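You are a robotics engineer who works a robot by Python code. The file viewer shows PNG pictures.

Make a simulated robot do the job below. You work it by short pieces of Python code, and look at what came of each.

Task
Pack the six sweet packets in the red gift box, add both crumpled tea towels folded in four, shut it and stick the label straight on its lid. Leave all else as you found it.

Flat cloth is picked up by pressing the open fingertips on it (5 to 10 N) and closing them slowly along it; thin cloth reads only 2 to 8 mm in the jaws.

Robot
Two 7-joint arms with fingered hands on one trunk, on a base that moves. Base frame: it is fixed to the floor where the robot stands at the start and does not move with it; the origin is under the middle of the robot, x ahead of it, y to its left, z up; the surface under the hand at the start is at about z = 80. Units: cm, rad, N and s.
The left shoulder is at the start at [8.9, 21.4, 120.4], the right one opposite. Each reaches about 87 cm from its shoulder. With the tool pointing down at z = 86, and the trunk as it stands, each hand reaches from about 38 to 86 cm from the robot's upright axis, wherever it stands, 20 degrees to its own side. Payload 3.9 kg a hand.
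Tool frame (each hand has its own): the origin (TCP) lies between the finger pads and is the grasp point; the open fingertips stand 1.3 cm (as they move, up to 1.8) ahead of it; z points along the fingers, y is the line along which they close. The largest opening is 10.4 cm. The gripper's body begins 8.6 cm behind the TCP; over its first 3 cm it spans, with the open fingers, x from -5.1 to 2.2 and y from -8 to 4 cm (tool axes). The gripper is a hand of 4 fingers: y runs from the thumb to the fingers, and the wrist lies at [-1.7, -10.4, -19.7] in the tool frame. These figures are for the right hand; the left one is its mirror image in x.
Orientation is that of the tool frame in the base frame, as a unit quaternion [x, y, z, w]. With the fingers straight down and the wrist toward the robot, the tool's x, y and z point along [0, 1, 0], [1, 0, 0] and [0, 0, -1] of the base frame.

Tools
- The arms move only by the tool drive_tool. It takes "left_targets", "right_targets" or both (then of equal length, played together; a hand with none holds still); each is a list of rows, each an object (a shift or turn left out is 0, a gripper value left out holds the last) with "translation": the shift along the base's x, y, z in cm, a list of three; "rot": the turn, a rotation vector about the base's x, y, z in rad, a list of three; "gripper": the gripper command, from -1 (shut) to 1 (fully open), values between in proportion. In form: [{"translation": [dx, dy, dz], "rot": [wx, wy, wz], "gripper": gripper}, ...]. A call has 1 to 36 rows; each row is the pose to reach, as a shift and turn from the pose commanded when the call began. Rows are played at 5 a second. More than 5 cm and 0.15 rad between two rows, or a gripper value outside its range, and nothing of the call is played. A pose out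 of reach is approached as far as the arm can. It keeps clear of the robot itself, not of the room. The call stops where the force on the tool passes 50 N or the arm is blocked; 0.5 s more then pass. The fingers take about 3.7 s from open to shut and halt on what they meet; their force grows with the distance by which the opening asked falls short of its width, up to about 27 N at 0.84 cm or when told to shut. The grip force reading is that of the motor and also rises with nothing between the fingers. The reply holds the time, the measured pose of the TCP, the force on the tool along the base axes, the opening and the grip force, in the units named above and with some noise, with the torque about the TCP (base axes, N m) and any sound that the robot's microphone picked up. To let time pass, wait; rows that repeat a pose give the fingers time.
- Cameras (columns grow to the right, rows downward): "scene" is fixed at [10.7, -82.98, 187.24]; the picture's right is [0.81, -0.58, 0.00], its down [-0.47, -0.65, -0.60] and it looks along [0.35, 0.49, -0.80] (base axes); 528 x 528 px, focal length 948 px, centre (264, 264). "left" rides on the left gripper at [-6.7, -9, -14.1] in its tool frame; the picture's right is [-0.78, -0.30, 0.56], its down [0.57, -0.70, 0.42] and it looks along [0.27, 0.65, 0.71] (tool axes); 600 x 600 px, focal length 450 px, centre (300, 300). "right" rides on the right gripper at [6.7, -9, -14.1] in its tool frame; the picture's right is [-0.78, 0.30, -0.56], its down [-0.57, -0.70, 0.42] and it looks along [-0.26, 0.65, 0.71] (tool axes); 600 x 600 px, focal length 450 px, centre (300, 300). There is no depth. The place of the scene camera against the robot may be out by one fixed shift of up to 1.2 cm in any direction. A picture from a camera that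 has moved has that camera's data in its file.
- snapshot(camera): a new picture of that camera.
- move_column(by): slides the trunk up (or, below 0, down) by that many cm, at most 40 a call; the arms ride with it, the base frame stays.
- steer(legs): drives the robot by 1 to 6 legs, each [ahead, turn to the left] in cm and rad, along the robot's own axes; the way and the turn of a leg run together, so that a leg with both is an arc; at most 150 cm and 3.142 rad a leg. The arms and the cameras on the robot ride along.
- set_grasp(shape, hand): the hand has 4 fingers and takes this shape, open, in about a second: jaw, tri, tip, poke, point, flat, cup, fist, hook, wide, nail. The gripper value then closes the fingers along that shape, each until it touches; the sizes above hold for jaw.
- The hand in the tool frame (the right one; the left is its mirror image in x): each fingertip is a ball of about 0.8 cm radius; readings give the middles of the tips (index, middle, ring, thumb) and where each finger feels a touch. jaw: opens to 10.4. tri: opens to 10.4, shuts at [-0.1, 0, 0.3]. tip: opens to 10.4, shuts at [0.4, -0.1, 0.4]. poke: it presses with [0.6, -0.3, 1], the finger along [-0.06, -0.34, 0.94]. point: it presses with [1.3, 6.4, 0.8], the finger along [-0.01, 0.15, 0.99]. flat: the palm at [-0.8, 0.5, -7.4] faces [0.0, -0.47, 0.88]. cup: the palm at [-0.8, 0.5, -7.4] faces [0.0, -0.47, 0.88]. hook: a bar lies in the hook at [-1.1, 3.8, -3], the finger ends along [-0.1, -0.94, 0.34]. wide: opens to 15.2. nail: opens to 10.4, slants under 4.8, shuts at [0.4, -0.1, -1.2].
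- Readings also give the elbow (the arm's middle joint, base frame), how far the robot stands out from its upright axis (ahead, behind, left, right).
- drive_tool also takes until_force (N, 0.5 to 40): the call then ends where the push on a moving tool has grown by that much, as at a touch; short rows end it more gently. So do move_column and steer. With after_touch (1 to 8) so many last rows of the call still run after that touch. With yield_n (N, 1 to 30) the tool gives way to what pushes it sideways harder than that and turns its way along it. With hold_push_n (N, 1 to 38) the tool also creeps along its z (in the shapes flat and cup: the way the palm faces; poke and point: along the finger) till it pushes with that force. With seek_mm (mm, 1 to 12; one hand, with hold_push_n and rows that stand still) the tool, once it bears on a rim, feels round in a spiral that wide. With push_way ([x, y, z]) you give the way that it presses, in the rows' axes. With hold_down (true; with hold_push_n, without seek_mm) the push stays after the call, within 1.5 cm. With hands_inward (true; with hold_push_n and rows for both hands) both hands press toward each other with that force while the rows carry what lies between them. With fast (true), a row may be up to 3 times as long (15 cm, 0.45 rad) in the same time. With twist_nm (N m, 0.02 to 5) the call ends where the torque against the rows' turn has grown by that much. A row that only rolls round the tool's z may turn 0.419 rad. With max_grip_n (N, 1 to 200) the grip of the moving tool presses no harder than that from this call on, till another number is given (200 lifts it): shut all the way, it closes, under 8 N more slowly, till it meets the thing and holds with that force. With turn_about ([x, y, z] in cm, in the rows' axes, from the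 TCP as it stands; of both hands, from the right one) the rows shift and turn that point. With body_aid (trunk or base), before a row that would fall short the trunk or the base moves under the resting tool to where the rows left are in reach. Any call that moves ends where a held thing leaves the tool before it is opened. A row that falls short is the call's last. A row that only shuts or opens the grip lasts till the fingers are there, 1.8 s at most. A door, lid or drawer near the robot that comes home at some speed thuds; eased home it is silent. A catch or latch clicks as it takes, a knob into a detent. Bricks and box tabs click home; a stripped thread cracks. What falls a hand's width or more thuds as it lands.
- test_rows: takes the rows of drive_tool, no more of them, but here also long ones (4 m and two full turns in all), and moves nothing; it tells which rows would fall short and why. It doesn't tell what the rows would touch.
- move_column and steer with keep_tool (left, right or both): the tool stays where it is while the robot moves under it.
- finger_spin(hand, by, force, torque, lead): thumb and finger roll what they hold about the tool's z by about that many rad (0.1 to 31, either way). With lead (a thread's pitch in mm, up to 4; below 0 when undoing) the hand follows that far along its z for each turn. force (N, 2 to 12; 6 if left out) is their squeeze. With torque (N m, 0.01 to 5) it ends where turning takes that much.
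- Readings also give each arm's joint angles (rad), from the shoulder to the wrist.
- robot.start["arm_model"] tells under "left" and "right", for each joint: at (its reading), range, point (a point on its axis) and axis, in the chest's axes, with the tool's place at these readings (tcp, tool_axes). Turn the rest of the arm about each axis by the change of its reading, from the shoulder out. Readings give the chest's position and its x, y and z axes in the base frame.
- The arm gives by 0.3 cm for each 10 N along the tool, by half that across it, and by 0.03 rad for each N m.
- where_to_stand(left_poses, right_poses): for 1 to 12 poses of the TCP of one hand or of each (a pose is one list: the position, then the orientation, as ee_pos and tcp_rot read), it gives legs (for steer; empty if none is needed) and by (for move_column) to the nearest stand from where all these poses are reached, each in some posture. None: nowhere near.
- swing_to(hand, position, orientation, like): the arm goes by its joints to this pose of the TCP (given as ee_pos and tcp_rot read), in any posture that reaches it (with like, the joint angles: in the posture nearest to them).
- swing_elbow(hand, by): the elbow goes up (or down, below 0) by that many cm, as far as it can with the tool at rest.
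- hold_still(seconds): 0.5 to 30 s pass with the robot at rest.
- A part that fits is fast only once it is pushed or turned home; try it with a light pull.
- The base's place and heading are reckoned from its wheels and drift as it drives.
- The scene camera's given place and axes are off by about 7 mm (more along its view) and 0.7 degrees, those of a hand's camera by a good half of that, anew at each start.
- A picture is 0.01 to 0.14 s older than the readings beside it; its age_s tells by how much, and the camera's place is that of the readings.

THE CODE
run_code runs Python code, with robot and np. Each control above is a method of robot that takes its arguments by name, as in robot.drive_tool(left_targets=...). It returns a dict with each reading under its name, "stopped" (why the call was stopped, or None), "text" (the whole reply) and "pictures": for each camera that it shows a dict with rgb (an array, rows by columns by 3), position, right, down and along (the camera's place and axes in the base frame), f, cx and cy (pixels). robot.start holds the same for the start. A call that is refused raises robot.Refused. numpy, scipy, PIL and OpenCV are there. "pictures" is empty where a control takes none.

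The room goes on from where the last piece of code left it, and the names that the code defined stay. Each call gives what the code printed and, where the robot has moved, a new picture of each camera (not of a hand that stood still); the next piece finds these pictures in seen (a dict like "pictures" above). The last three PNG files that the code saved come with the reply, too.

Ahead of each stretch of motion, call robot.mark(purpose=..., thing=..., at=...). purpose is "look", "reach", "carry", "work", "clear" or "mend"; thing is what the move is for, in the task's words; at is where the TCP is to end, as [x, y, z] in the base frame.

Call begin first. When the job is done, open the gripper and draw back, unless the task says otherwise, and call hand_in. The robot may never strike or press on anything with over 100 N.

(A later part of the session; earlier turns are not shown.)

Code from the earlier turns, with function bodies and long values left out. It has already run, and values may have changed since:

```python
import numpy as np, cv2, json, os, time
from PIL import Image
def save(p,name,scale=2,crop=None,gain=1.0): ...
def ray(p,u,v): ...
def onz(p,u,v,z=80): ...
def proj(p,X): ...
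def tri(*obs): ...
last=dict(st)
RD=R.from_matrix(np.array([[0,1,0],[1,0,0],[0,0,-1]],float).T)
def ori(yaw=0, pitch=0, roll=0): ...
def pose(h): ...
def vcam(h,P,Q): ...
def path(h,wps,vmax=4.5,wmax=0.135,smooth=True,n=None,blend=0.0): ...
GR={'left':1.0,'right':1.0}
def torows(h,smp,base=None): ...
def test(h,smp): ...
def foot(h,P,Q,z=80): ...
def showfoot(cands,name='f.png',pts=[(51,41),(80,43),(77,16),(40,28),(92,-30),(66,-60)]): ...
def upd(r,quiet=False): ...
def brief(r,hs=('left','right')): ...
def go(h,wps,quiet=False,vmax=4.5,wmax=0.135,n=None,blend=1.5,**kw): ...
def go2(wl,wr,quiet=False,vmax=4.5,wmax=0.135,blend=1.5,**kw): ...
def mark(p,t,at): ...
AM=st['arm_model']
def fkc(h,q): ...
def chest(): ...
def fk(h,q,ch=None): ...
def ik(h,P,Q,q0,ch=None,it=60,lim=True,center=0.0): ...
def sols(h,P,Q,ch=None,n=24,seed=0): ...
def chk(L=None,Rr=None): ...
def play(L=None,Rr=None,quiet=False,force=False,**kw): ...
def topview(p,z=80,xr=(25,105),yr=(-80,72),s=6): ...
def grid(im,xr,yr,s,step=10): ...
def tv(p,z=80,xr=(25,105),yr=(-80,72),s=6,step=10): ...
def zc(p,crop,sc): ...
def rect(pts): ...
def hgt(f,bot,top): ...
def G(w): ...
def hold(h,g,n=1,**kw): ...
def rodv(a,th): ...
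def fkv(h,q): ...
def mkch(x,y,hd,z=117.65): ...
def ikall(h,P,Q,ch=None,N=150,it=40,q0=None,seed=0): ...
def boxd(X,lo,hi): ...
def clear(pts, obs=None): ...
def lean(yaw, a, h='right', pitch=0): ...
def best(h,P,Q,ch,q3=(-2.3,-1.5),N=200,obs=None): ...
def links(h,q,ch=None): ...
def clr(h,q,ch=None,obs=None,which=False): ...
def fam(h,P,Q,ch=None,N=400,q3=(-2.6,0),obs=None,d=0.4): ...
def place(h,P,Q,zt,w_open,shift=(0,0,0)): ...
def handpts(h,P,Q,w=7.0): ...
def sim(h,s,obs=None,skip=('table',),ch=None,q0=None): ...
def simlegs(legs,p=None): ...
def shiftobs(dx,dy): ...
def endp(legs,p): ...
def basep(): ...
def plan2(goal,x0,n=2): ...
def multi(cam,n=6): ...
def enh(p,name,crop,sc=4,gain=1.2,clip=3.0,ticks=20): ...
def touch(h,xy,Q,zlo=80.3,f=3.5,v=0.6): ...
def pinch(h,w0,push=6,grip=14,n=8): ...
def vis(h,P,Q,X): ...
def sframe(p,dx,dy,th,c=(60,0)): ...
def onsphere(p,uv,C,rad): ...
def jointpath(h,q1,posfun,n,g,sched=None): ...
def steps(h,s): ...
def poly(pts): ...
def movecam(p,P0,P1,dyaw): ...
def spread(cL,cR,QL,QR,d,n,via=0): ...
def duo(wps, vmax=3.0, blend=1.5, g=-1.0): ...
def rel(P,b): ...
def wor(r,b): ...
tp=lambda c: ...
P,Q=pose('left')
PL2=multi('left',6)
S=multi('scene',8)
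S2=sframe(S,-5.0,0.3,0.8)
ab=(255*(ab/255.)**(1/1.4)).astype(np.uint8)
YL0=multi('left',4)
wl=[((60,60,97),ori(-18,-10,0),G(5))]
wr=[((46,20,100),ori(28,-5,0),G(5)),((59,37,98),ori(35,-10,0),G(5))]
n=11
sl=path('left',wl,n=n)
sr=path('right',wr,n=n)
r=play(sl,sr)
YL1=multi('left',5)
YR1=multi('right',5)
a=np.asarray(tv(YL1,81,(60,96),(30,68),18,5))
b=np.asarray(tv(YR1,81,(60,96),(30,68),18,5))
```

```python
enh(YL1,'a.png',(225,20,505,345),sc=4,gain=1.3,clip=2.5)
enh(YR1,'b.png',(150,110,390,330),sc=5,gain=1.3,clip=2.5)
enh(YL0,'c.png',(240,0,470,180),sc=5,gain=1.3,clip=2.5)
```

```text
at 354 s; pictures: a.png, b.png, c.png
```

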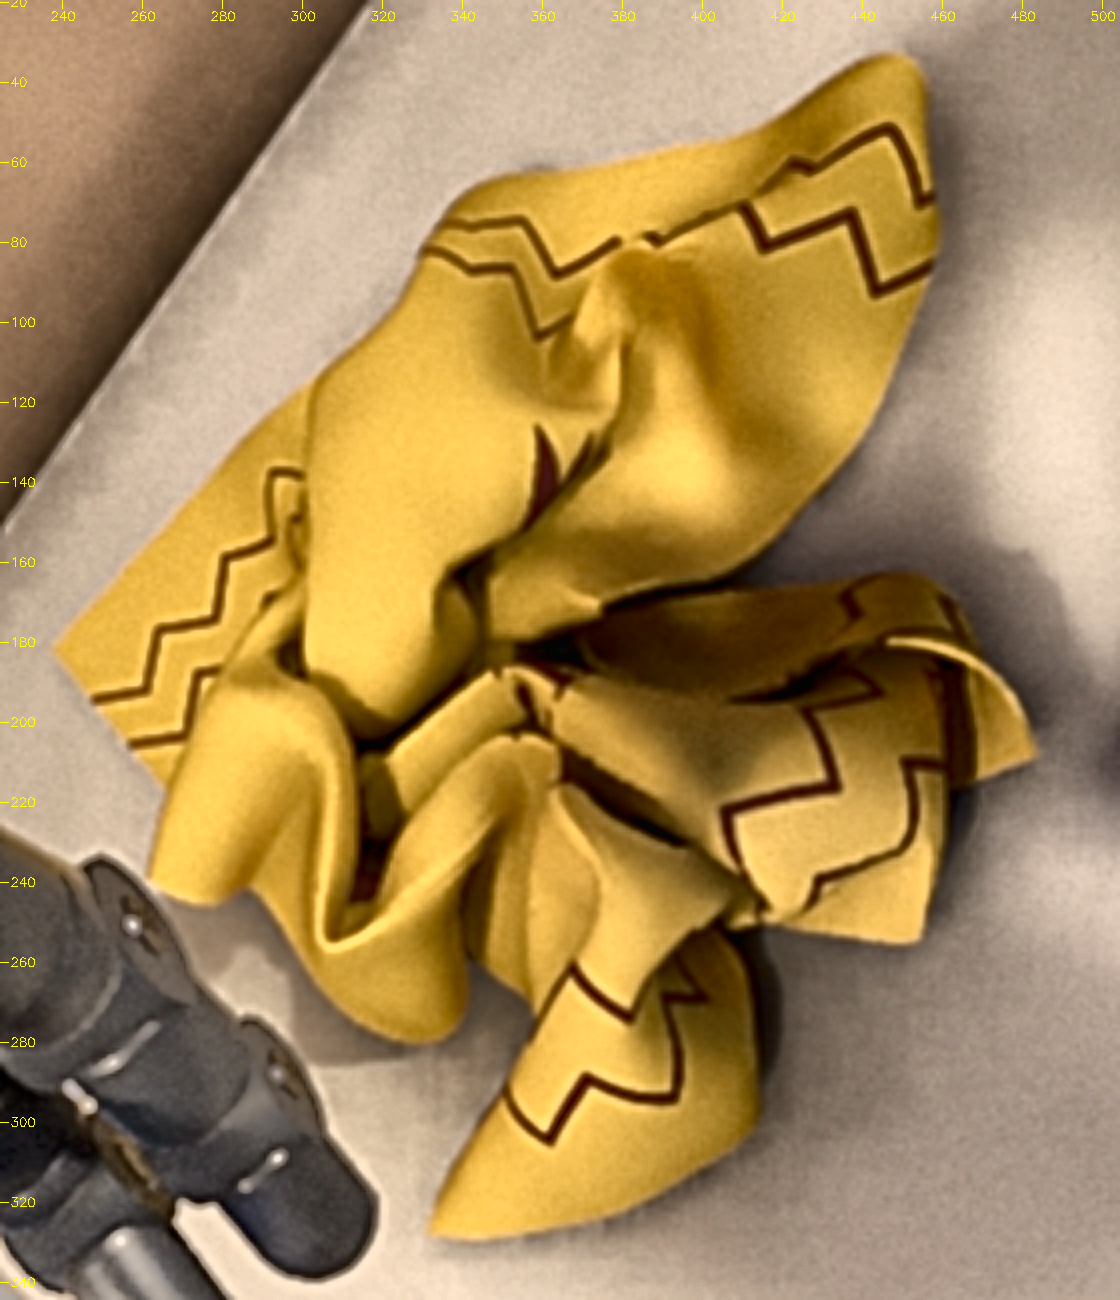

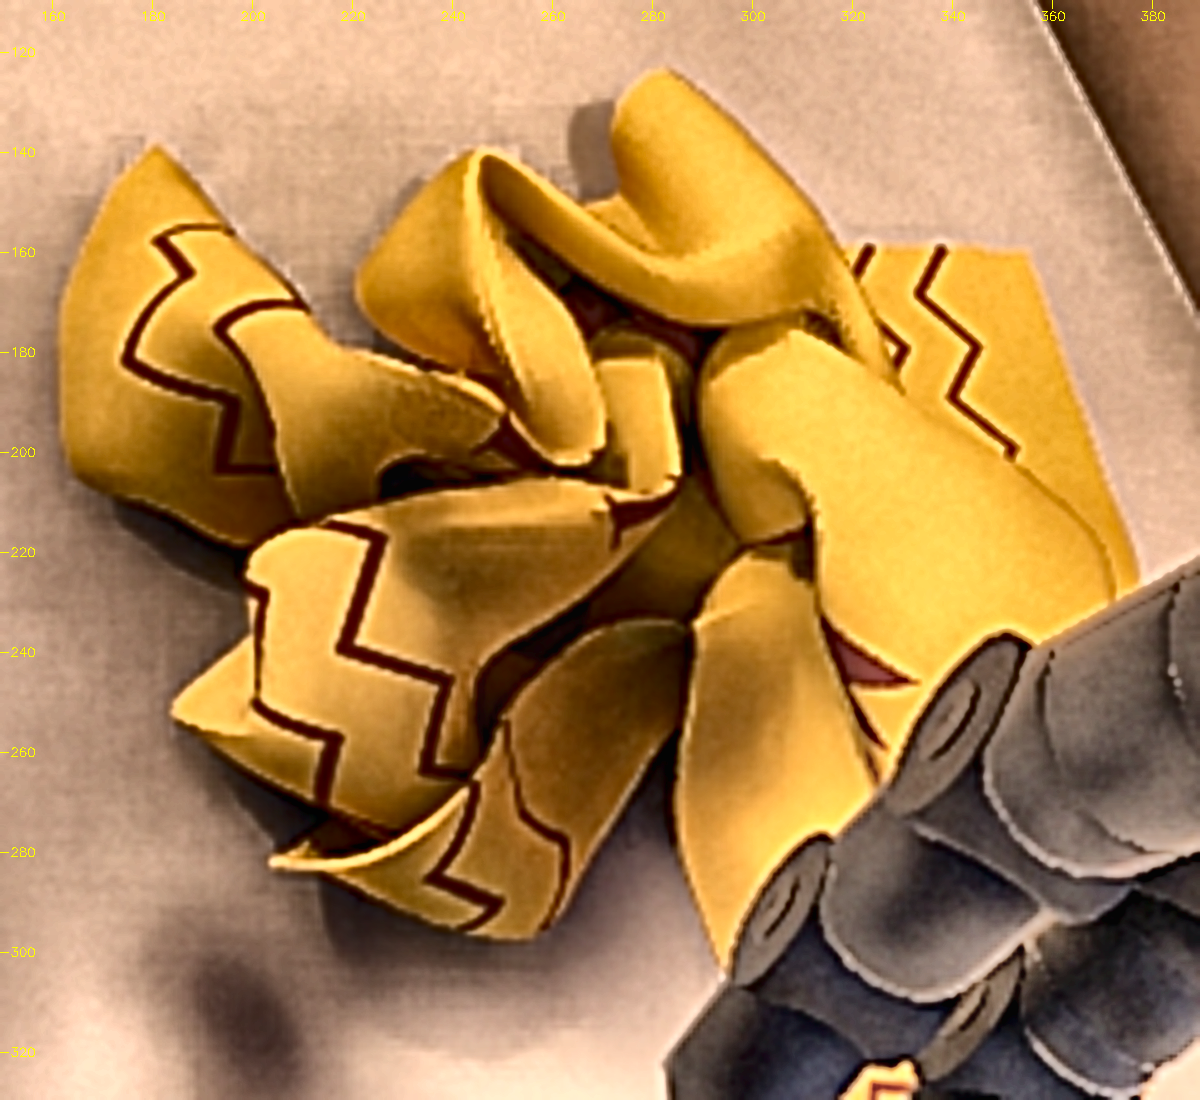

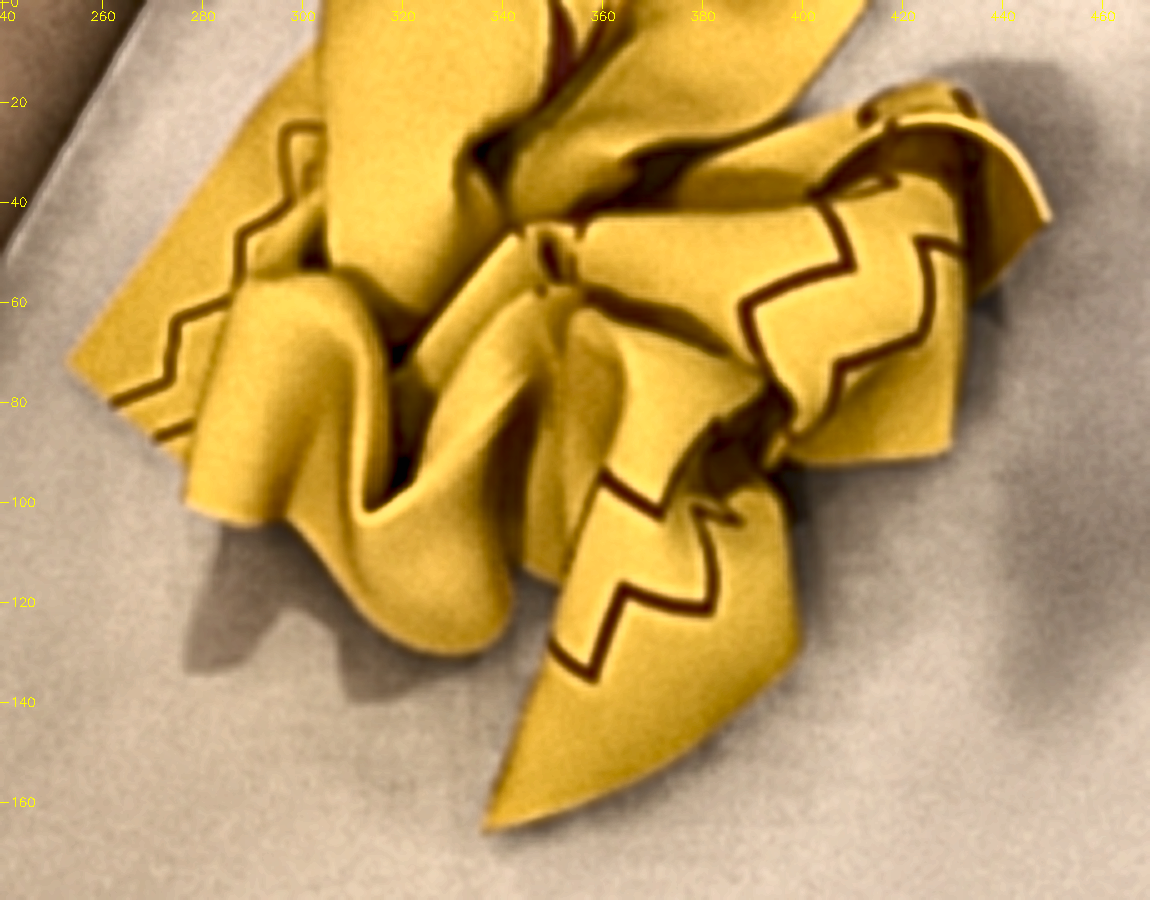

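```python
pts={'K1':[(337,165),(332.5,328),(181,139)],'K2':[(449,43),(483,208),(204,281)],'K3':[(253,71),(239,181),(355,159.5)],
 'fold':[(429,88),(454,254),(184,251)],'z_out_top':[(417,26),(446,180),(243,267)],'z_in_top':[(403,38),(411,193),(250,254)],
 'zA':[(409,52),(433,215),(239,245)],'zB':[(388,60),(406,222),(218,239)],'zC':[(423,48),(452,210),(217,257)],'zD':[(424,67),(451,231),(201,250)],'K1z':[(358,135),(361,304),(181,157)]}
for k,(a,b,c) in pts.items():
    print(k,'LL',tri((YL0,*a),(YL1,*b)),'| LR',tri((YL1,*b),(YR1,*c)))
```

```text
K1 LL (array([69.92, 59.13, 80.55]), [0.08, 0.08]) | LR (array([69.25, 59.06, 80.34]), [0.64, 0.64])
K2 LL (array([65.34, 45.65, 82.56]), [0.04, 0.04]) | LR (array([64.66, 45.72, 82.62]), [0.57, 0.57])
K3 LL (array([89.97, 54.1 , 80.58]), [0.15, 0.15]) | LR (array([87.6 , 54.04, 81.37]), [0.79, 0.79])
fold LL (array([65.66, 49.02, 80.78]), [0.07, 0.07]) | LR (array([65.04, 49.  , 80.65]), [0.58, 0.58])
z_out_top LL (array([68.38, 45.59, 83.84]), [0.15, 0.15]) | LR (array([67.56, 45.6 , 83.9 ]), [0.59, 0.59])
z_in_top LL (array([69.84, 47.05, 83.4 ]), [0.41, 0.41]) | LR (array([70.13, 47.  , 81.92]), [0.84, 0.84])
zA LL (array([67.22, 48.18, 84.15]), [0.08, 0.08]) | LR (array([68.13, 47.68, 82.49]), [0.05, 0.05])
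zB LL (array([68.24, 49.67, 84.73]), [0.09, 0.09]) | LR (array([68.35, 49.06, 81.99]), [1.25, 1.25])
zC LL (array([66.72, 47.09, 83.43]), [0.12, 0.12]) | LR (array([66.08, 47.05, 83.35]), [0.54, 0.54])
zD LL (array([66.29, 48.1 , 82.34]), [0.11, 0.11]) | LR (array([65.48, 48.14, 82.58]), [0.56, 0.56])
K1z LL (array([68.12, 56.1 , 82.58]), [0.05, 0.05]) | LR (array([67.26, 56.06, 82.71]), [0.66, 0.66])
at 354 s; pictures: none, as the robot has not moved
```

```python
pts={'K1':[(337,165),(332.5,328),(181,139)],'zo_end':[(349,128),(351.5,294),(196,156)],'zi_end':[(360,94),(367,262),(211,171)],'z1':[(358,135),(361,304),(181,157)],'z2':[(364,117.5),(371,289),(187,164)],'z3':[(381,121),(393,294),(175,181)],'zi2':[(371,102),(381,274),(193,175)],'hem':[(399,129),(412,299),(163,203)],'lobe':[(330,130),(331,280),(221,168)],'lobetop':[(313,102),(307,255),(246,141)]}
for k,(a,b,c) in pts.items():
    x,e=tri((YL0,*a),(YL1,*b));y,f=tri((YL1,*b),(YR1,*c))
    print(k,'LL',x.round(1),e,'| LR',y.round(1),f)
```

```text
K1 LL [69.9 59.1 80.6] [0.08, 0.08] | LR [69.2 59.1 80.3] [0.64, 0.64]
zo_end LL [69.  56.  83.1] [0.11, 0.11] | LR [68.5 55.9 82.8] [0.59, 0.59]
zi_end LL [68.4 53.5 85.2] [0.05, 0.05] | LR [68.  53.5 84.7] [0.58, 0.58]
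z1 LL [68.1 56.1 82.6] [0.05, 0.05] | LR [67.3 56.1 82.7] [0.66, 0.66]
z2 LL [67.5 54.8 83.9] [0.07, 0.07] | LR [66.8 54.8 83.8] [0.61, 0.61]
z3 LL [66.5 54.1 82.9] [0.1, 0.1] | LR [65.8 54.1 82.7] [0.59, 0.59]
zi2 LL [67.2 53.6 84.6] [0.06, 0.06] | LR [66.6 53.5 84.3] [0.63, 0.63]
hem LL [66.1 53.4 80.5] [0.02, 0.02] | LR [65.3 53.4 80.5] [0.73, 0.73]
lobe LL [72.9 56.3 80.9] [0.29, 0.29] | LR [72.3 56.1 79.9] [0.82, 0.82]
lobetop LL [73.3 55.7 84.8] [0.08, 0.08] | LR [72.4 55.7 84.8] [0.68, 0.68]
at 354 s; pictures: none, as the robot has not moved
```

```python
for yw in (-80,-90,-100):
  for rl in (15,30,45):
    for pt in (0,-15):
      q,m,pts=ikall('right',(67,44.8,82.6),ori(yw,pt,rl))
      print(yw,rl,pt,len(q),m.max().round(2) if len(q) else None, q[m.argmax()].round(2) if len(q) else None)
print(AM['right']['range'],last['right_joint angles'],last['chest position'])
```

```text
-80 15 0 0 None None
-80 15 -15 71 0.51 [ 1.39  0.13 -1.59  0.68  1.2  -1.32  2.49]
-80 30 0 66 0.4 [ 1.37  0.06 -1.38  0.47 -2.46  1.35 -0.66]
-80 30 -15 65 0.65 [ 1.4   0.27 -1.53  0.68 -2.11  1.19 -0.58]
-80 45 0 65 0.51 [ 1.49  0.11 -1.87  0.69 -2.24  1.24 -0.2 ]
-80 45 -15 90 0.66 [ 1.54  0.26 -1.9   0.85 -2.07  1.05 -0.09]
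-90 15 0 0 None None
-90 15 -15 0 None None
-90 30 0 42 0.21 [ 1.35 -0.17 -1.83  0.34  1.08 -1.39  2.8 ]
-90 30 -15 66 0.48 [ 1.37  0.15 -1.35  0.51 -2.27  1.31 -0.52]
-90 45 0 52 0.29 [ 1.42 -0.08 -1.75  0.33 -2.28  1.32 -0.27]
-90 45 -15 67 0.58 [ 1.43  0.18 -1.65  0.7  -2.24  1.24 -0.1 ]
-100 15 0 0 None None
-100 15 -15 0 None None
-100 30 0 0 None None
-100 30 -15 48 0.19 [ 1.18 -0.18 -0.78  0.35  0.18 -1.43  2.81]
-100 45 0 0 None None
-100 45 -15 60 0.34 [ 1.43 -0.01 -1.67  0.38 -2.16  1.29 -0.1 ]
[[-1.15192, 2.96706], [-0.40143, 2.56563], [-2.56563, 2.56563], [0.03491, 2.51327], [-2.86234, 2.86234], [-2.00713, 2.00713], [-3.00197, 3.00197]] [0.953, 0.654, -0.658, 1.618, 0.991, -1.48, 0.291] [-5.95, 44.55, 117.95]
at 354 s; pictures: none, as the robot has not moved
```

```python
Q2=ori(-80,-12,35)
P2=np.array([67.0,44.3,82.5]);ap=Q2.apply([0,0,1]);print(ap)
wr=[((58,40,96),ori(-30,-12,12),G(3.5)),(P2-ap*7,Q2,G(2.6))]
wl=[((50,70,100),ori(10,-5,-35),G(5)),((42,74,103),ori(33,0,-72),G(5))]
n=18
sl=path('left',wl,n=n);sr=path('right',wr,n=n)
print(chk(sl,sr)[1][:600]);sim('left',sl);sim('right',sr)
sr2=sr+[(P2-ap*d,Q2,G(2.6)) for d in (5,3,1,0,-1)]
print(chk(sl,sr2)[1][:600])
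```

```text
[ 0.54  0.27 -0.8 ]
every row is in reach
left fingertips at the last pose, as now bent (base frame): [[45.1, 75.2, 103.8], [44.7, 75.7, 101.8], [38.1, 78.7, 101.7], [39.4, 72.0, 102.9]]
right fingertips at the last pose, as now bent (base frame): [[64.8, 39.4, 87.7], [63.1, 39.4, 86.5], [57.8, 41.6, 90.9], [62.8, 45.7, 88.5]]
sim: n=18 ikfail=0 arm 24.6 (table1 row 14) hand 28.0 (wall row 0) qend=[-0.36  0.38  0.3   2.49  0.94 -0.89  1.06]
sim: n=18 ikfail=0 arm 13.1 (table1 row 17) hand 11.5 (holder row 13) qend=[ 0.78  0.17 -0.79  1.3  -0.02 -1.66  2.54]
every row is in reach
left fingertips at the last pose, as now bent (base frame): [[45.1, 75.2, 103.8], [44.7, 75.7, 101.8], [38.1, 78.7, 101.7], [39.4, 72.0, 102.9]]
right fingertips at the last pose, as now bent (base frame): [[69.1, 41.6, 81.3], [67.4, 41.5, 80.1], [62.1, 43.8, 84.5], [67.1, 47.9, 82.1]]
at 354 s; pictures: scene
```

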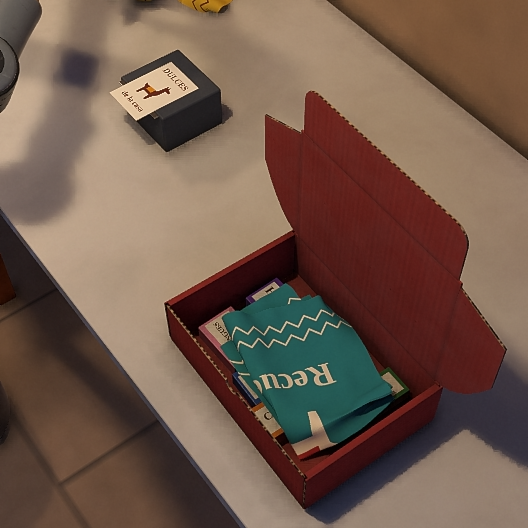

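```python
for Q2 in [ori(-82,-4,30),ori(-80,-8,32),ori(-80,-12,35)]:
    ap=Q2.apply([0,0,1])
    wr=[((58,40,96),ori(-30,-10,12),G(3.5)),(P2-ap*7,Q2,G(2.6))]
    sr=path('right',wr,n=n)
    sr2=sr+[(P2-ap*d,Q2,G(2.6)) for d in (5,3,1,0,-1)]
    ok,t=chk(sl,sr2);print(ok,t[:200])
    if ok: break
mark('reach','yellow tea towel: upright corner',P2)
r=play(sl,sr)
YR2=multi('right',5);YL2=multi('left',3)
print(last['right_joint angles'],last['right_fingertips'],last['chest position'])
enh(YR2,'a.png',(60,250,420,600),sc=3,gain=1.4,clip=2.5)
```

```text
True every row is in reach
left fingertips at the last pose, as now bent (base frame): [[45.1, 75.2, 103.8], [44.7, 75.7, 101.8], [38.1, 78.7, 101.7], [39.4, 72.0, 102.9]]
right fingertips at the last pose
t=358.1 stopped=None
  L p=[42.0, 74.0, 103.03] F=[0.6, -0.4, 0.0] w=4.96 gf=0.1
  R p=[63.6, 43.38, 88.54] F=[-0.9, -0.3, -0.5] w=2.62 gf=0.1
  extra: {"left joints allow a turn about the tool's z of": [3.84, -0.175], "right joints allow a turn about the tool's z of": [0.873, -6.283]}
[0.911, 0.086, -0.84, 1.11, -0.01, -1.752, 2.491] [[0.94, 2.09, 0.34], [-1.09, 2.05, 0.4], [-3.06, -0.7, -5.44], [-0.01, -2.13, 0.33]] [-5.95, 44.54, 117.89]
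at 358 s; pictures: scene, right, left, a.png
```

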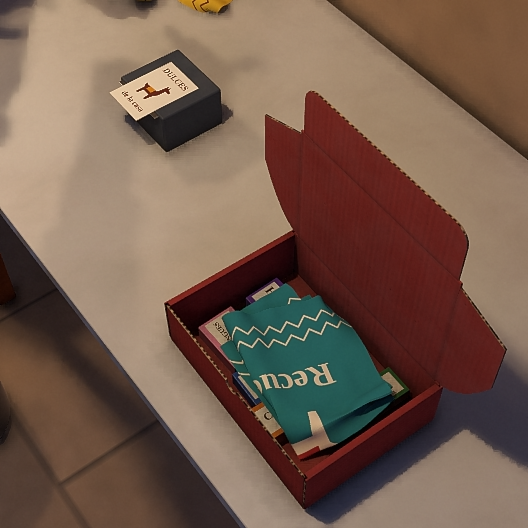

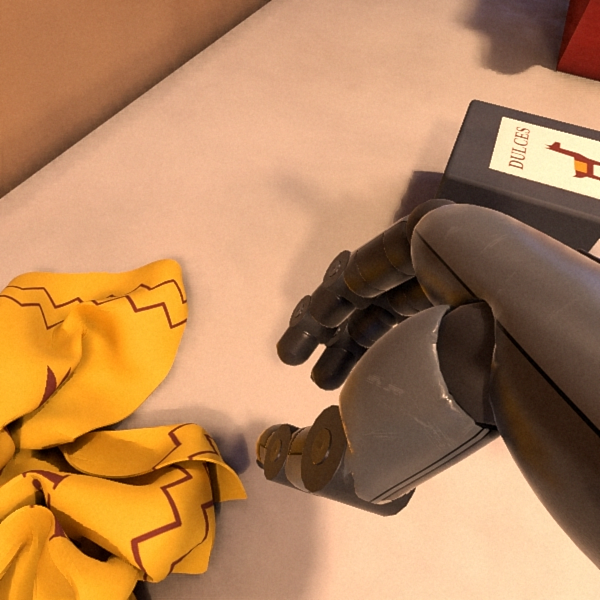

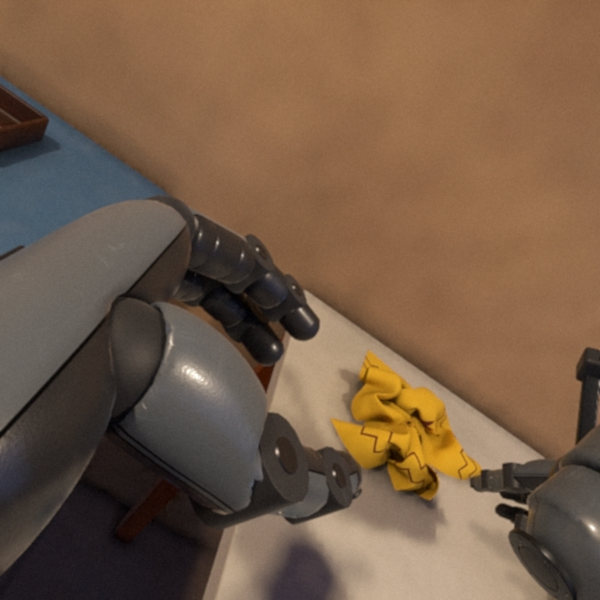

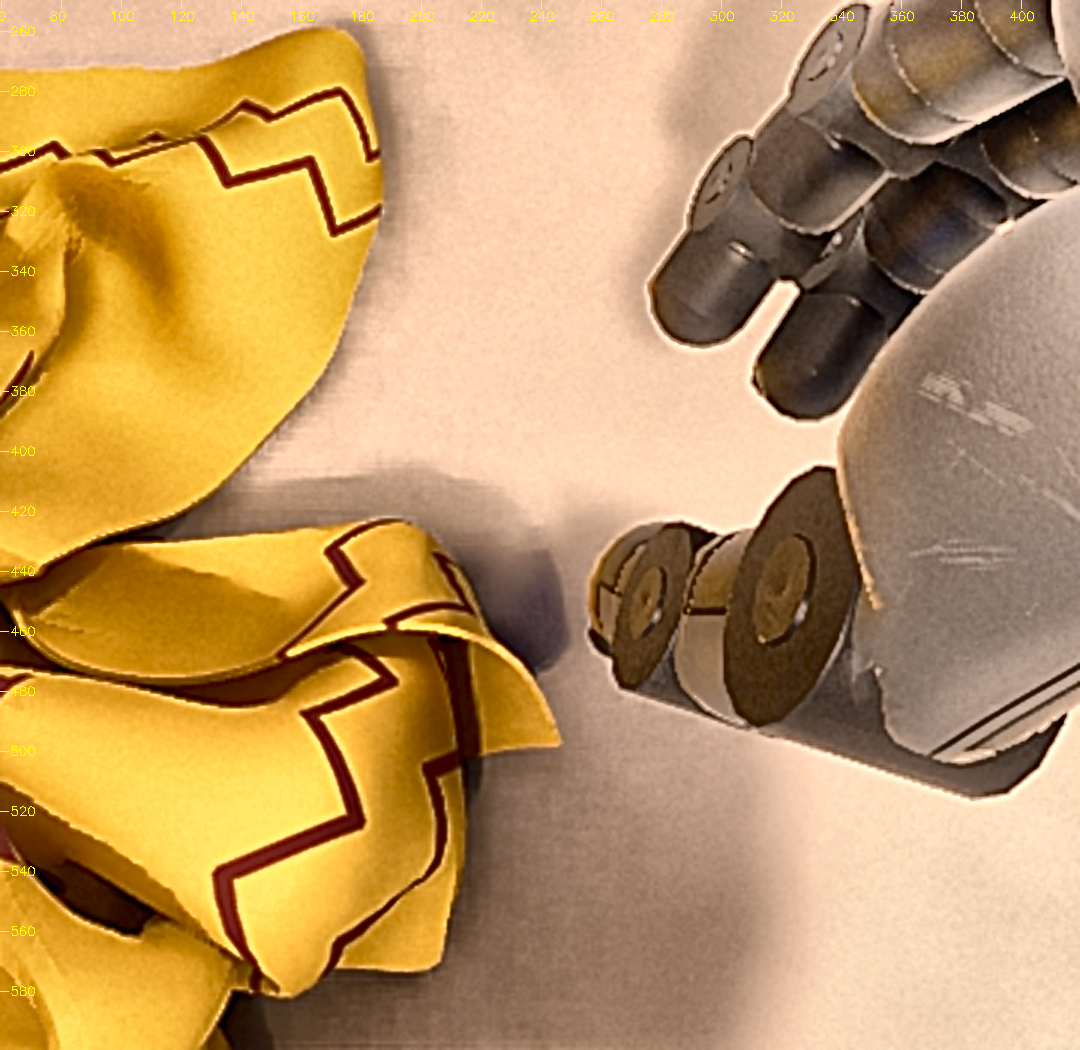

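```python
pts={'K2':[(204,281),(246,498)],'z_out_top':[(243,267),(188,459)],'zo_peak':[(235,285),(216,453)],'zo_p2':[(249,290),(205,434)],'z_in_top':[(250,254),(153,469)],'zi_p':[(254,273),(179,444)],'zi_p2':[(263,280),(169,433)],'zC':[(217,257),(202,506)],'zA':[(239,245),(179,524)],'zB':[(218,239),(133,541)],'fold':[(184,251),(205,572)]}
X={}
for k,(a,b) in pts.items():
    x,e=tri((YR1,*a),(YR2,*b));y,f=tri((YL1,*{'K2':(483,208),'z_out_top':(446,180),'zC':(452,210),'fold':(454,254),'zA':(433,215)}.get(k,(0,0))),(YR2,*b))
    X[k]=x;print(k,x.round(2),e,y.round(1) if f[0]<2 else '',f)
P,Q=pose('right');print(P+Q.apply(np.array(last['right_fingertips'])))
im=enh(YR2,None,(140,320,360,560),sc=4,gain=1.4,clip=2)
for t in P+Q.apply(np.array(last['right_fingertips']))[[0,1,3]]:
    u,v=proj(YR2,t)[:2];d=np.linalg.norm(t-np.array(YR2['position']));cv2.circle(im,(int((u-140+0.5)*4),int((v-320+0.5)*4)),int(0.8*450/d*4),(0,255,0),1)
Image.fromarray(im).save('a.png')
```

```text
K2 [64.56 46.13 81.08] [0.21, 0.21] [63.6 47.2 86.6] [0.24, 0.24]
z_out_top [67.86 46.05 81.92] [0.16, 0.16] [65.8 47.3 88.3] [0.27, 0.27]
zo_peak [66.97 44.98 81.12] [0.13, 0.13] [ 59.5  54.1 111.1] [1.3, 1.3]
zo_p2 [68.15 44.27 80.77] [0.16, 0.16] [ 59.2  54.2 111.2] [1.21, 1.21]
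z_in_top [69.32 47.09 81.32] [0.2, 0.2] [ 58.9  53.8 111.2] [1.58, 1.58]
zi_p [68.94 45.44 81.24] [0.21, 0.21] [ 58.9  54.1 111.3] [1.35, 1.35]
zi_p2 [70.22 44.86 79.97] [0.23, 0.23] [ 58.7  54.1 111.3] [1.31, 1.31]
zC [66.12 47.52 81.78] [0.2, 0.2] [64.7 48.3 87.3] [0.19, 0.19]
zA [66.97 48.16 83.05] [1.05, 1.05] [64.9 49.3 88.5] [0.11, 0.11]
zB [68.99 50.04 78.09] [0.07, 0.07]  [2.0, 2.0]
fold [64.91 49.54 79.11] [0.22, 0.22] [63.9 49.9 84.8] [0.11, 0.11]
[[64.87 41.44 88.58]
 [63.14 41.31 87.52]
 [58.23 43.12 91.78]
 [63.46 45.53 88.39]]
at 358 s; pictures: a.png
```

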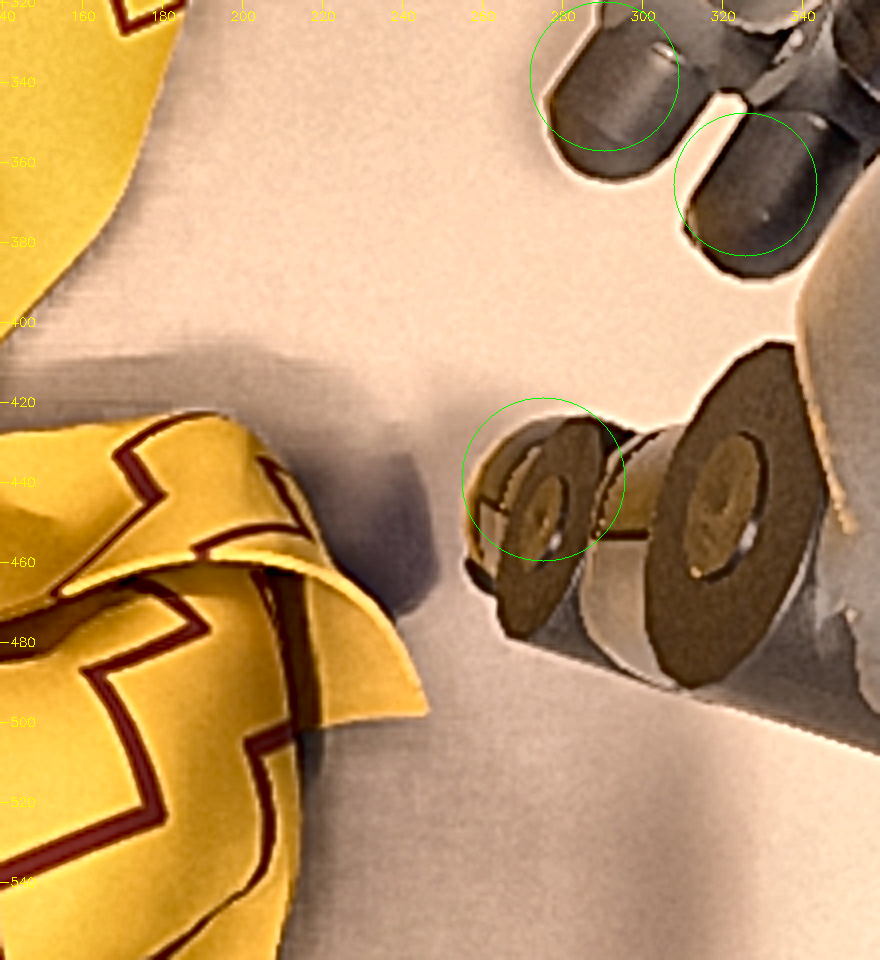

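```python
def corr(p,du,dv):
    q=dict(p);q['cx']=p['cx']+du;q['cy']=p['cy']+dv;return q
YR2c=corr(YR2,2,5.5);YR1c=corr(YR1,2,5.5)
for k,z in [('K2',82.55),('z_out_top',83.85),('zo_peak',82.9),('zC',83.4),('fold',80.7),('z_in_top',83.4)]:
    a,b=pts[k];print(k,onz(YR2c,*b,z).round(2),tri((YR1c,*a),(YR2c,*b)))
for uv,z in [((232,475),83.0),((220,465),83.4),((205,460),83.7),((218,500),81.3),((213,490),82.2),((210,470),82.2)]: print(uv,onz(YR2c,*uv,z).round(2))
```

```text
K2 [64.39 46.4  82.55] (array([64.46, 46.28, 81.86]), [0.05, 0.05])
z_out_top [67.39 46.4  83.85] (array([67.62, 46.21, 82.82]), [0.08, 0.08])
zo_peak [66.65 45.34 82.9 ] (array([66.77, 45.17, 82.02]), [0.12, 0.12])
zC [65.82 47.74 83.4 ] (array([65.95, 47.64, 82.6 ]), [0.05, 0.05])
fold [64.72 49.63 80.7 ] (array([64.79, 49.61, 79.96]), [0.05, 0.05])
z_in_top [68.66 47.39 83.4 ] (array([68.99, 47.23, 82.31]), [0.05, 0.05])
(232, 475) [65.42 45.91 83.  ]
(220, 465) [66.07 45.86 83.4 ]
(205, 460) [66.72 46.06 83.7 ]
(218, 500) [65.74 46.83 81.3 ]
(213, 490) [66.01 46.72 82.2 ]
(210, 470) [66.64 45.99 82.2 ]
at 358 s; pictures: none, as the robot has not moved
```

```python
th=np.array(last['right_fingertips'][3])
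for Q3 in [ori(-84,0,22),ori(-82,-2,24),ori(-82,-4,27),Q2]:
    T=lambda c:np.array(c,float)-Q3.apply(th)
    s=path('right',[(T((65.4,46.75,84.6)),Q3,G(2.6)),(T((66.6,46.6,81.65)),Q3,G(2.6))],vmax=1.2,wmax=0.06,blend=0.6)
    t=test('right',s);print(t[:300])
    if t.startswith('every'): break
r=play(Rr=s,until_force=3.5)
YR3=multi('right',5)
P,Q=pose('right');print(P+Q.apply(np.array(last['right_fingertips'])))
enh(YR3,'a.png',(140,300,420,560),sc=4,gain=1.5,clip=2)
```

```text
every row is in reach
right fingertips at the last pose, as now bent (base frame): [[67.9, 42.5, 81.9], [66.0, 42.3, 81.2], [61.8, 44.7, 85.8], [66.6, 46.6, 81.7]]
t=362.2 stopped=None
  R p=[66.66, 44.27, 82.05] F=[-0.5, 0.0, -0.2] w=2.62 gf=0.1
  extra: {"right joints allow a turn about the tool's z of": [0.0, -2.094]}
[[67.86 42.29 82.08]
 [66.01 42.15 81.26]
 [61.72 44.46 85.93]
 [66.6  46.46 81.69]]
at 362 s; pictures: scene, right, a.png
```

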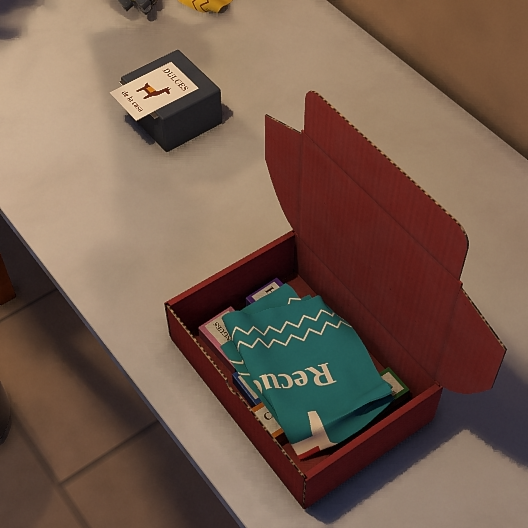

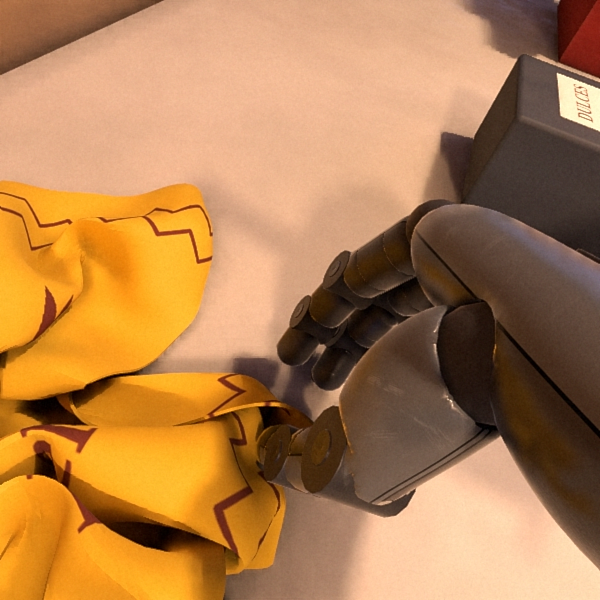

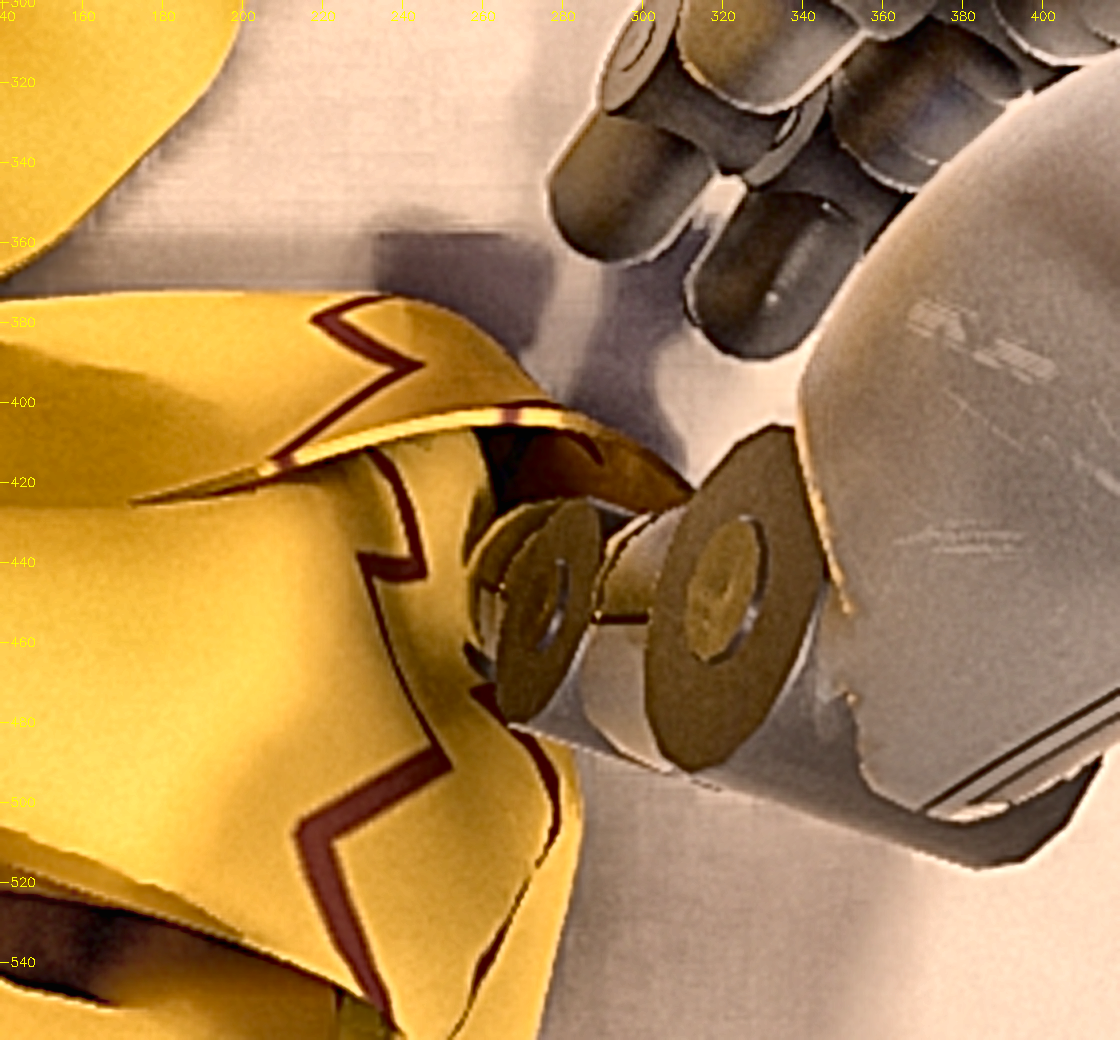

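```python
YR3c=corr(YR3,2,5.5)
print(proj(YR3c,np.array([67.62,46.21,82.82])),tri((YR2c,188,459),(YR3c,267,403)))
print(proj(YR3c,np.array([68.99,47.23,82.31])),tri((YR2c,153,469),(YR3c,209,415)))
print(proj(YR3c,np.array([66.77,45.17,82.02])),tri((YR2c,179,444),(YR3c,245,391)))
```

```text
[258.55 413.87] (array([67.39, 46.4 , 84.08]), [0.08, 0.08])
[208.63 425.82] (array([68.97, 47.21, 82.88]), [0.14, 0.14])
[287.55 410.73] (array([68.4 , 45.82, 83.11]), [0.01, 0.01])
at 362 s; pictures: none, as the robot has not moved
```

```python
P,Q=pose('right')
mark('reach','yellow tea towel: pinch the corner',P)
r=play(Rr=[(P+[0.1,0.1,-0.25],Q,G(2.0)),(P+[0.15,0.2,-0.3],Q,G(0.8)),(P+[0.15,0.2,-0.3],Q,-1),(P+[0.15,0.2,-0.3],Q,-1)],max_grip_n=22)
print(last['right_fingertips'])
mark('work','yellow tea towel: lift it by the corner',(52,36,141))
r=go('right',[(P+[-2,-0.5,6],Q,-1),((62,42,94),ori(-65,0,22),-1)],vmax=2.5,wmax=0.1)
YR4=multi('right',3)
```

```text
Traceback (most recent call last):
  File "code142", line 3, in <module>
    r=play(Rr=[(P+[0.1,0.1,-0.25],Q,G(2.0)),(P+[0.15,0.2,-0.3],Q,G(0.8)),(P+[0.15,0.2,-0.3],Q,-1),(P+[0.15,0.2,-0.3],Q,-1)],max_grip_n=22)
  File "code8", line 12, in play
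    if not ok: raise RuntimeError('not played: '+t)
               ^^^^^^^^^^^^^^^^^^^^^^^^^^^^^^^^^^^^
RuntimeError: not played: right hand would fall short: row 1, 2, 3, 4 (row 1: the arm is stretched; short by 0.4 cm and 0.0 rad; the last pose is in reach with the trunk moved by -5.0 cm; with body_aid the robot looks for a place from which the rows are in reach)
right fingertips at the last pose, as now bent (base frame): [[68.0, 42.7, 81.6], [66.2, 42.5, 80.9], [62.0, 44.9, 85.5], [66.7, 46.9, 81.4]]
at 362 s; pictures: scene
```

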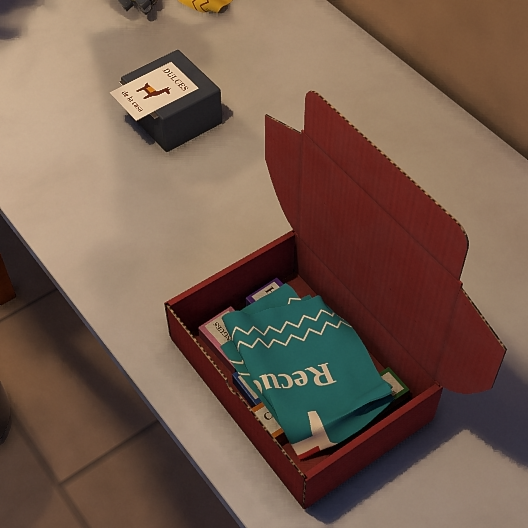

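```python
r=hold('right',-1.0,n=2,max_grip_n=22)
print(last['right_fingertips'])
P,Q=pose('right')
YR4=multi('right',2);enh(YR4,'a.png',(140,300,420,560),sc=3,gain=1.5,clip=2)
mark('work','yellow tea towel: lift it by the corner',(52,36,141))
r=go('right',[(P+[-2,-0.5,6],Q,-1),((62,42,94),ori(-65,0,22),-1)],vmax=2.5,wmax=0.1)
```

```text
t=364.9 stopped=None
  R p=[66.63, 44.32, 81.92] F=[-1.0, 0.2, -0.6] w=0.0 gf=22.5
  extra: {'left_mean force': [0.4, -0.57, -0.36], 'right_mean force': [-0.83, 0.03, -0.59], "right joints allow a turn about the tool's z of": [0.0, -2.094]}
[[0.71, 0.47, 0.52], [-1.08, -0.09, 0.28], [-3.0, -0.63, -6.28], [0.01, -0.8, 0.44]]
t=366.9 stopped=None
  R p=[62.11, 42.2, 94.04] F=[-0.7, 0.0, -0.6] w=0.0 gf=21.7
  extra: {"right joints allow a turn about the tool's z of": [1.222, -4.014]}
at 367 s; pictures: scene, right, a.png
```

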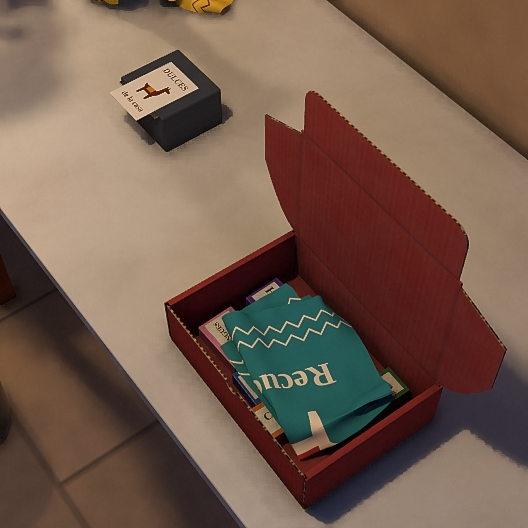

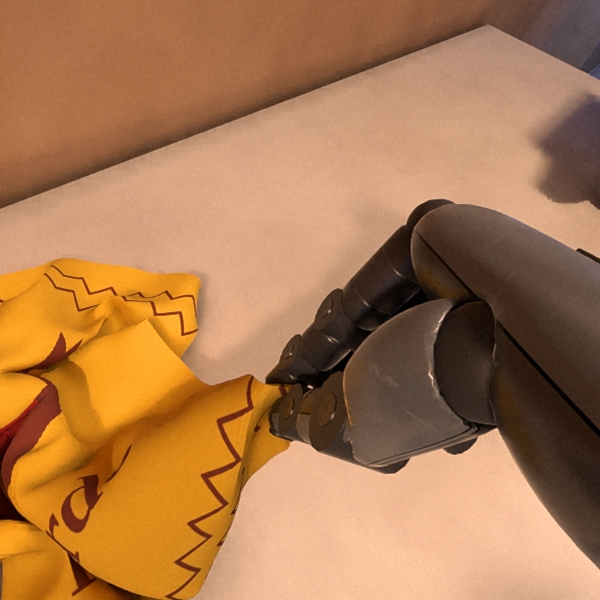

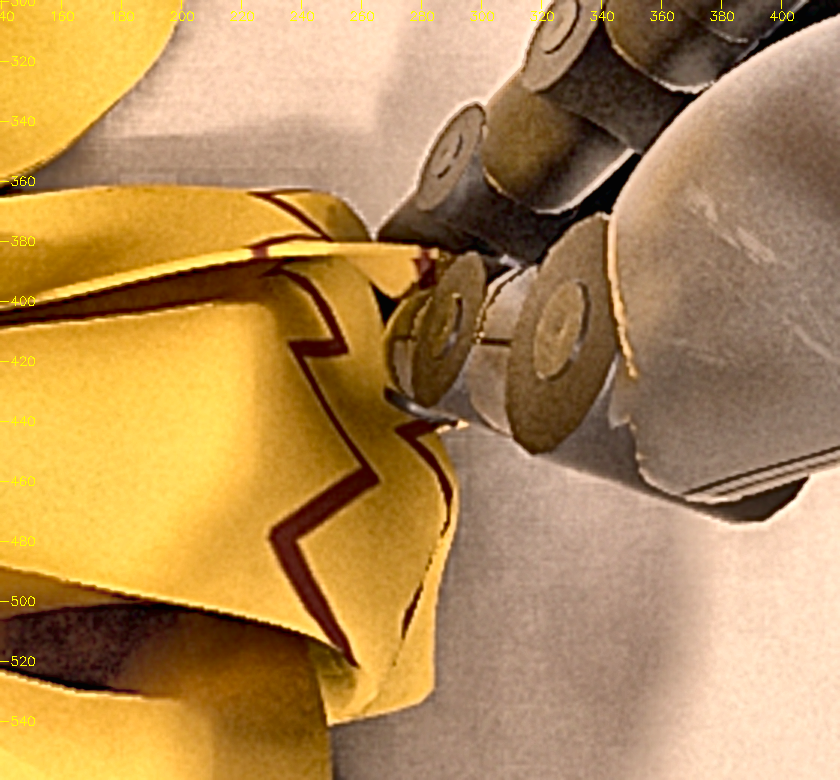

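```python
for Qh,nm in [(ori(0,0,0),'0,0,0'),(ori(10,20,0),'10,20,0'),(ori(10,35,0),'10,35,0'),(ori(0,20,15),'0,20,15'),(ori(-20,20,15),'-20,20,15')]:
    s=path('right',[((57,42,108),ori(-35,5,12),-1),((52,42,134),Qh,-1)],vmax=2.6,wmax=0.09)
    q,m,_=ikall('right',(52,42,134),Qh)
    print(nm,len(s),len(q),m.max().round(2) if len(q) else None,test('right',s)[:200].split('\n')[0])
```

```text
0,0,0 18 47 0.56 every row is in reach
10,20,0 18 52 0.69 every row is in reach
10,35,0 18 65 0.69 every row is in reach
0,20,15 18 54 0.75 every row is in reach
-20,20,15 18 44 0.53 every row is in reach
at 367 s; pictures: scene
```

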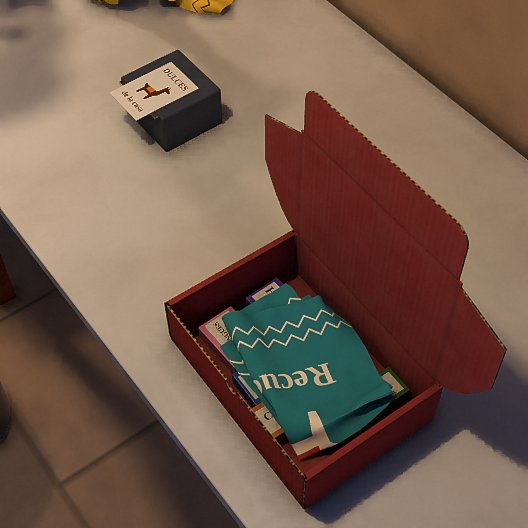

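```python
s=path('right',[((58,43,108),ori(-35,3,10),-1),((53,43,135),ori(0,10,0),-1)],vmax=2.4,wmax=0.09)
mark('work','yellow tea towel: lift it by the corner',(53,43,135))
r=play(Rr=s)
import time
time.sleep(1.5)
YL3=multi('left',2);YR5=multi('right',2);S=multi('scene',2)
save(YL3,'a.png',1.6,gain=1.3)
```

```text
t=371.8 stopped=None
  R p=[52.95, 43.07, 134.94] F=[-0.9, -0.2, -0.9] w=0.0 gf=22.0
  extra: {"right joints allow a turn about the tool's z of": [1.396, -2.094]}
at 374 s; pictures: scene, right, a.png
```

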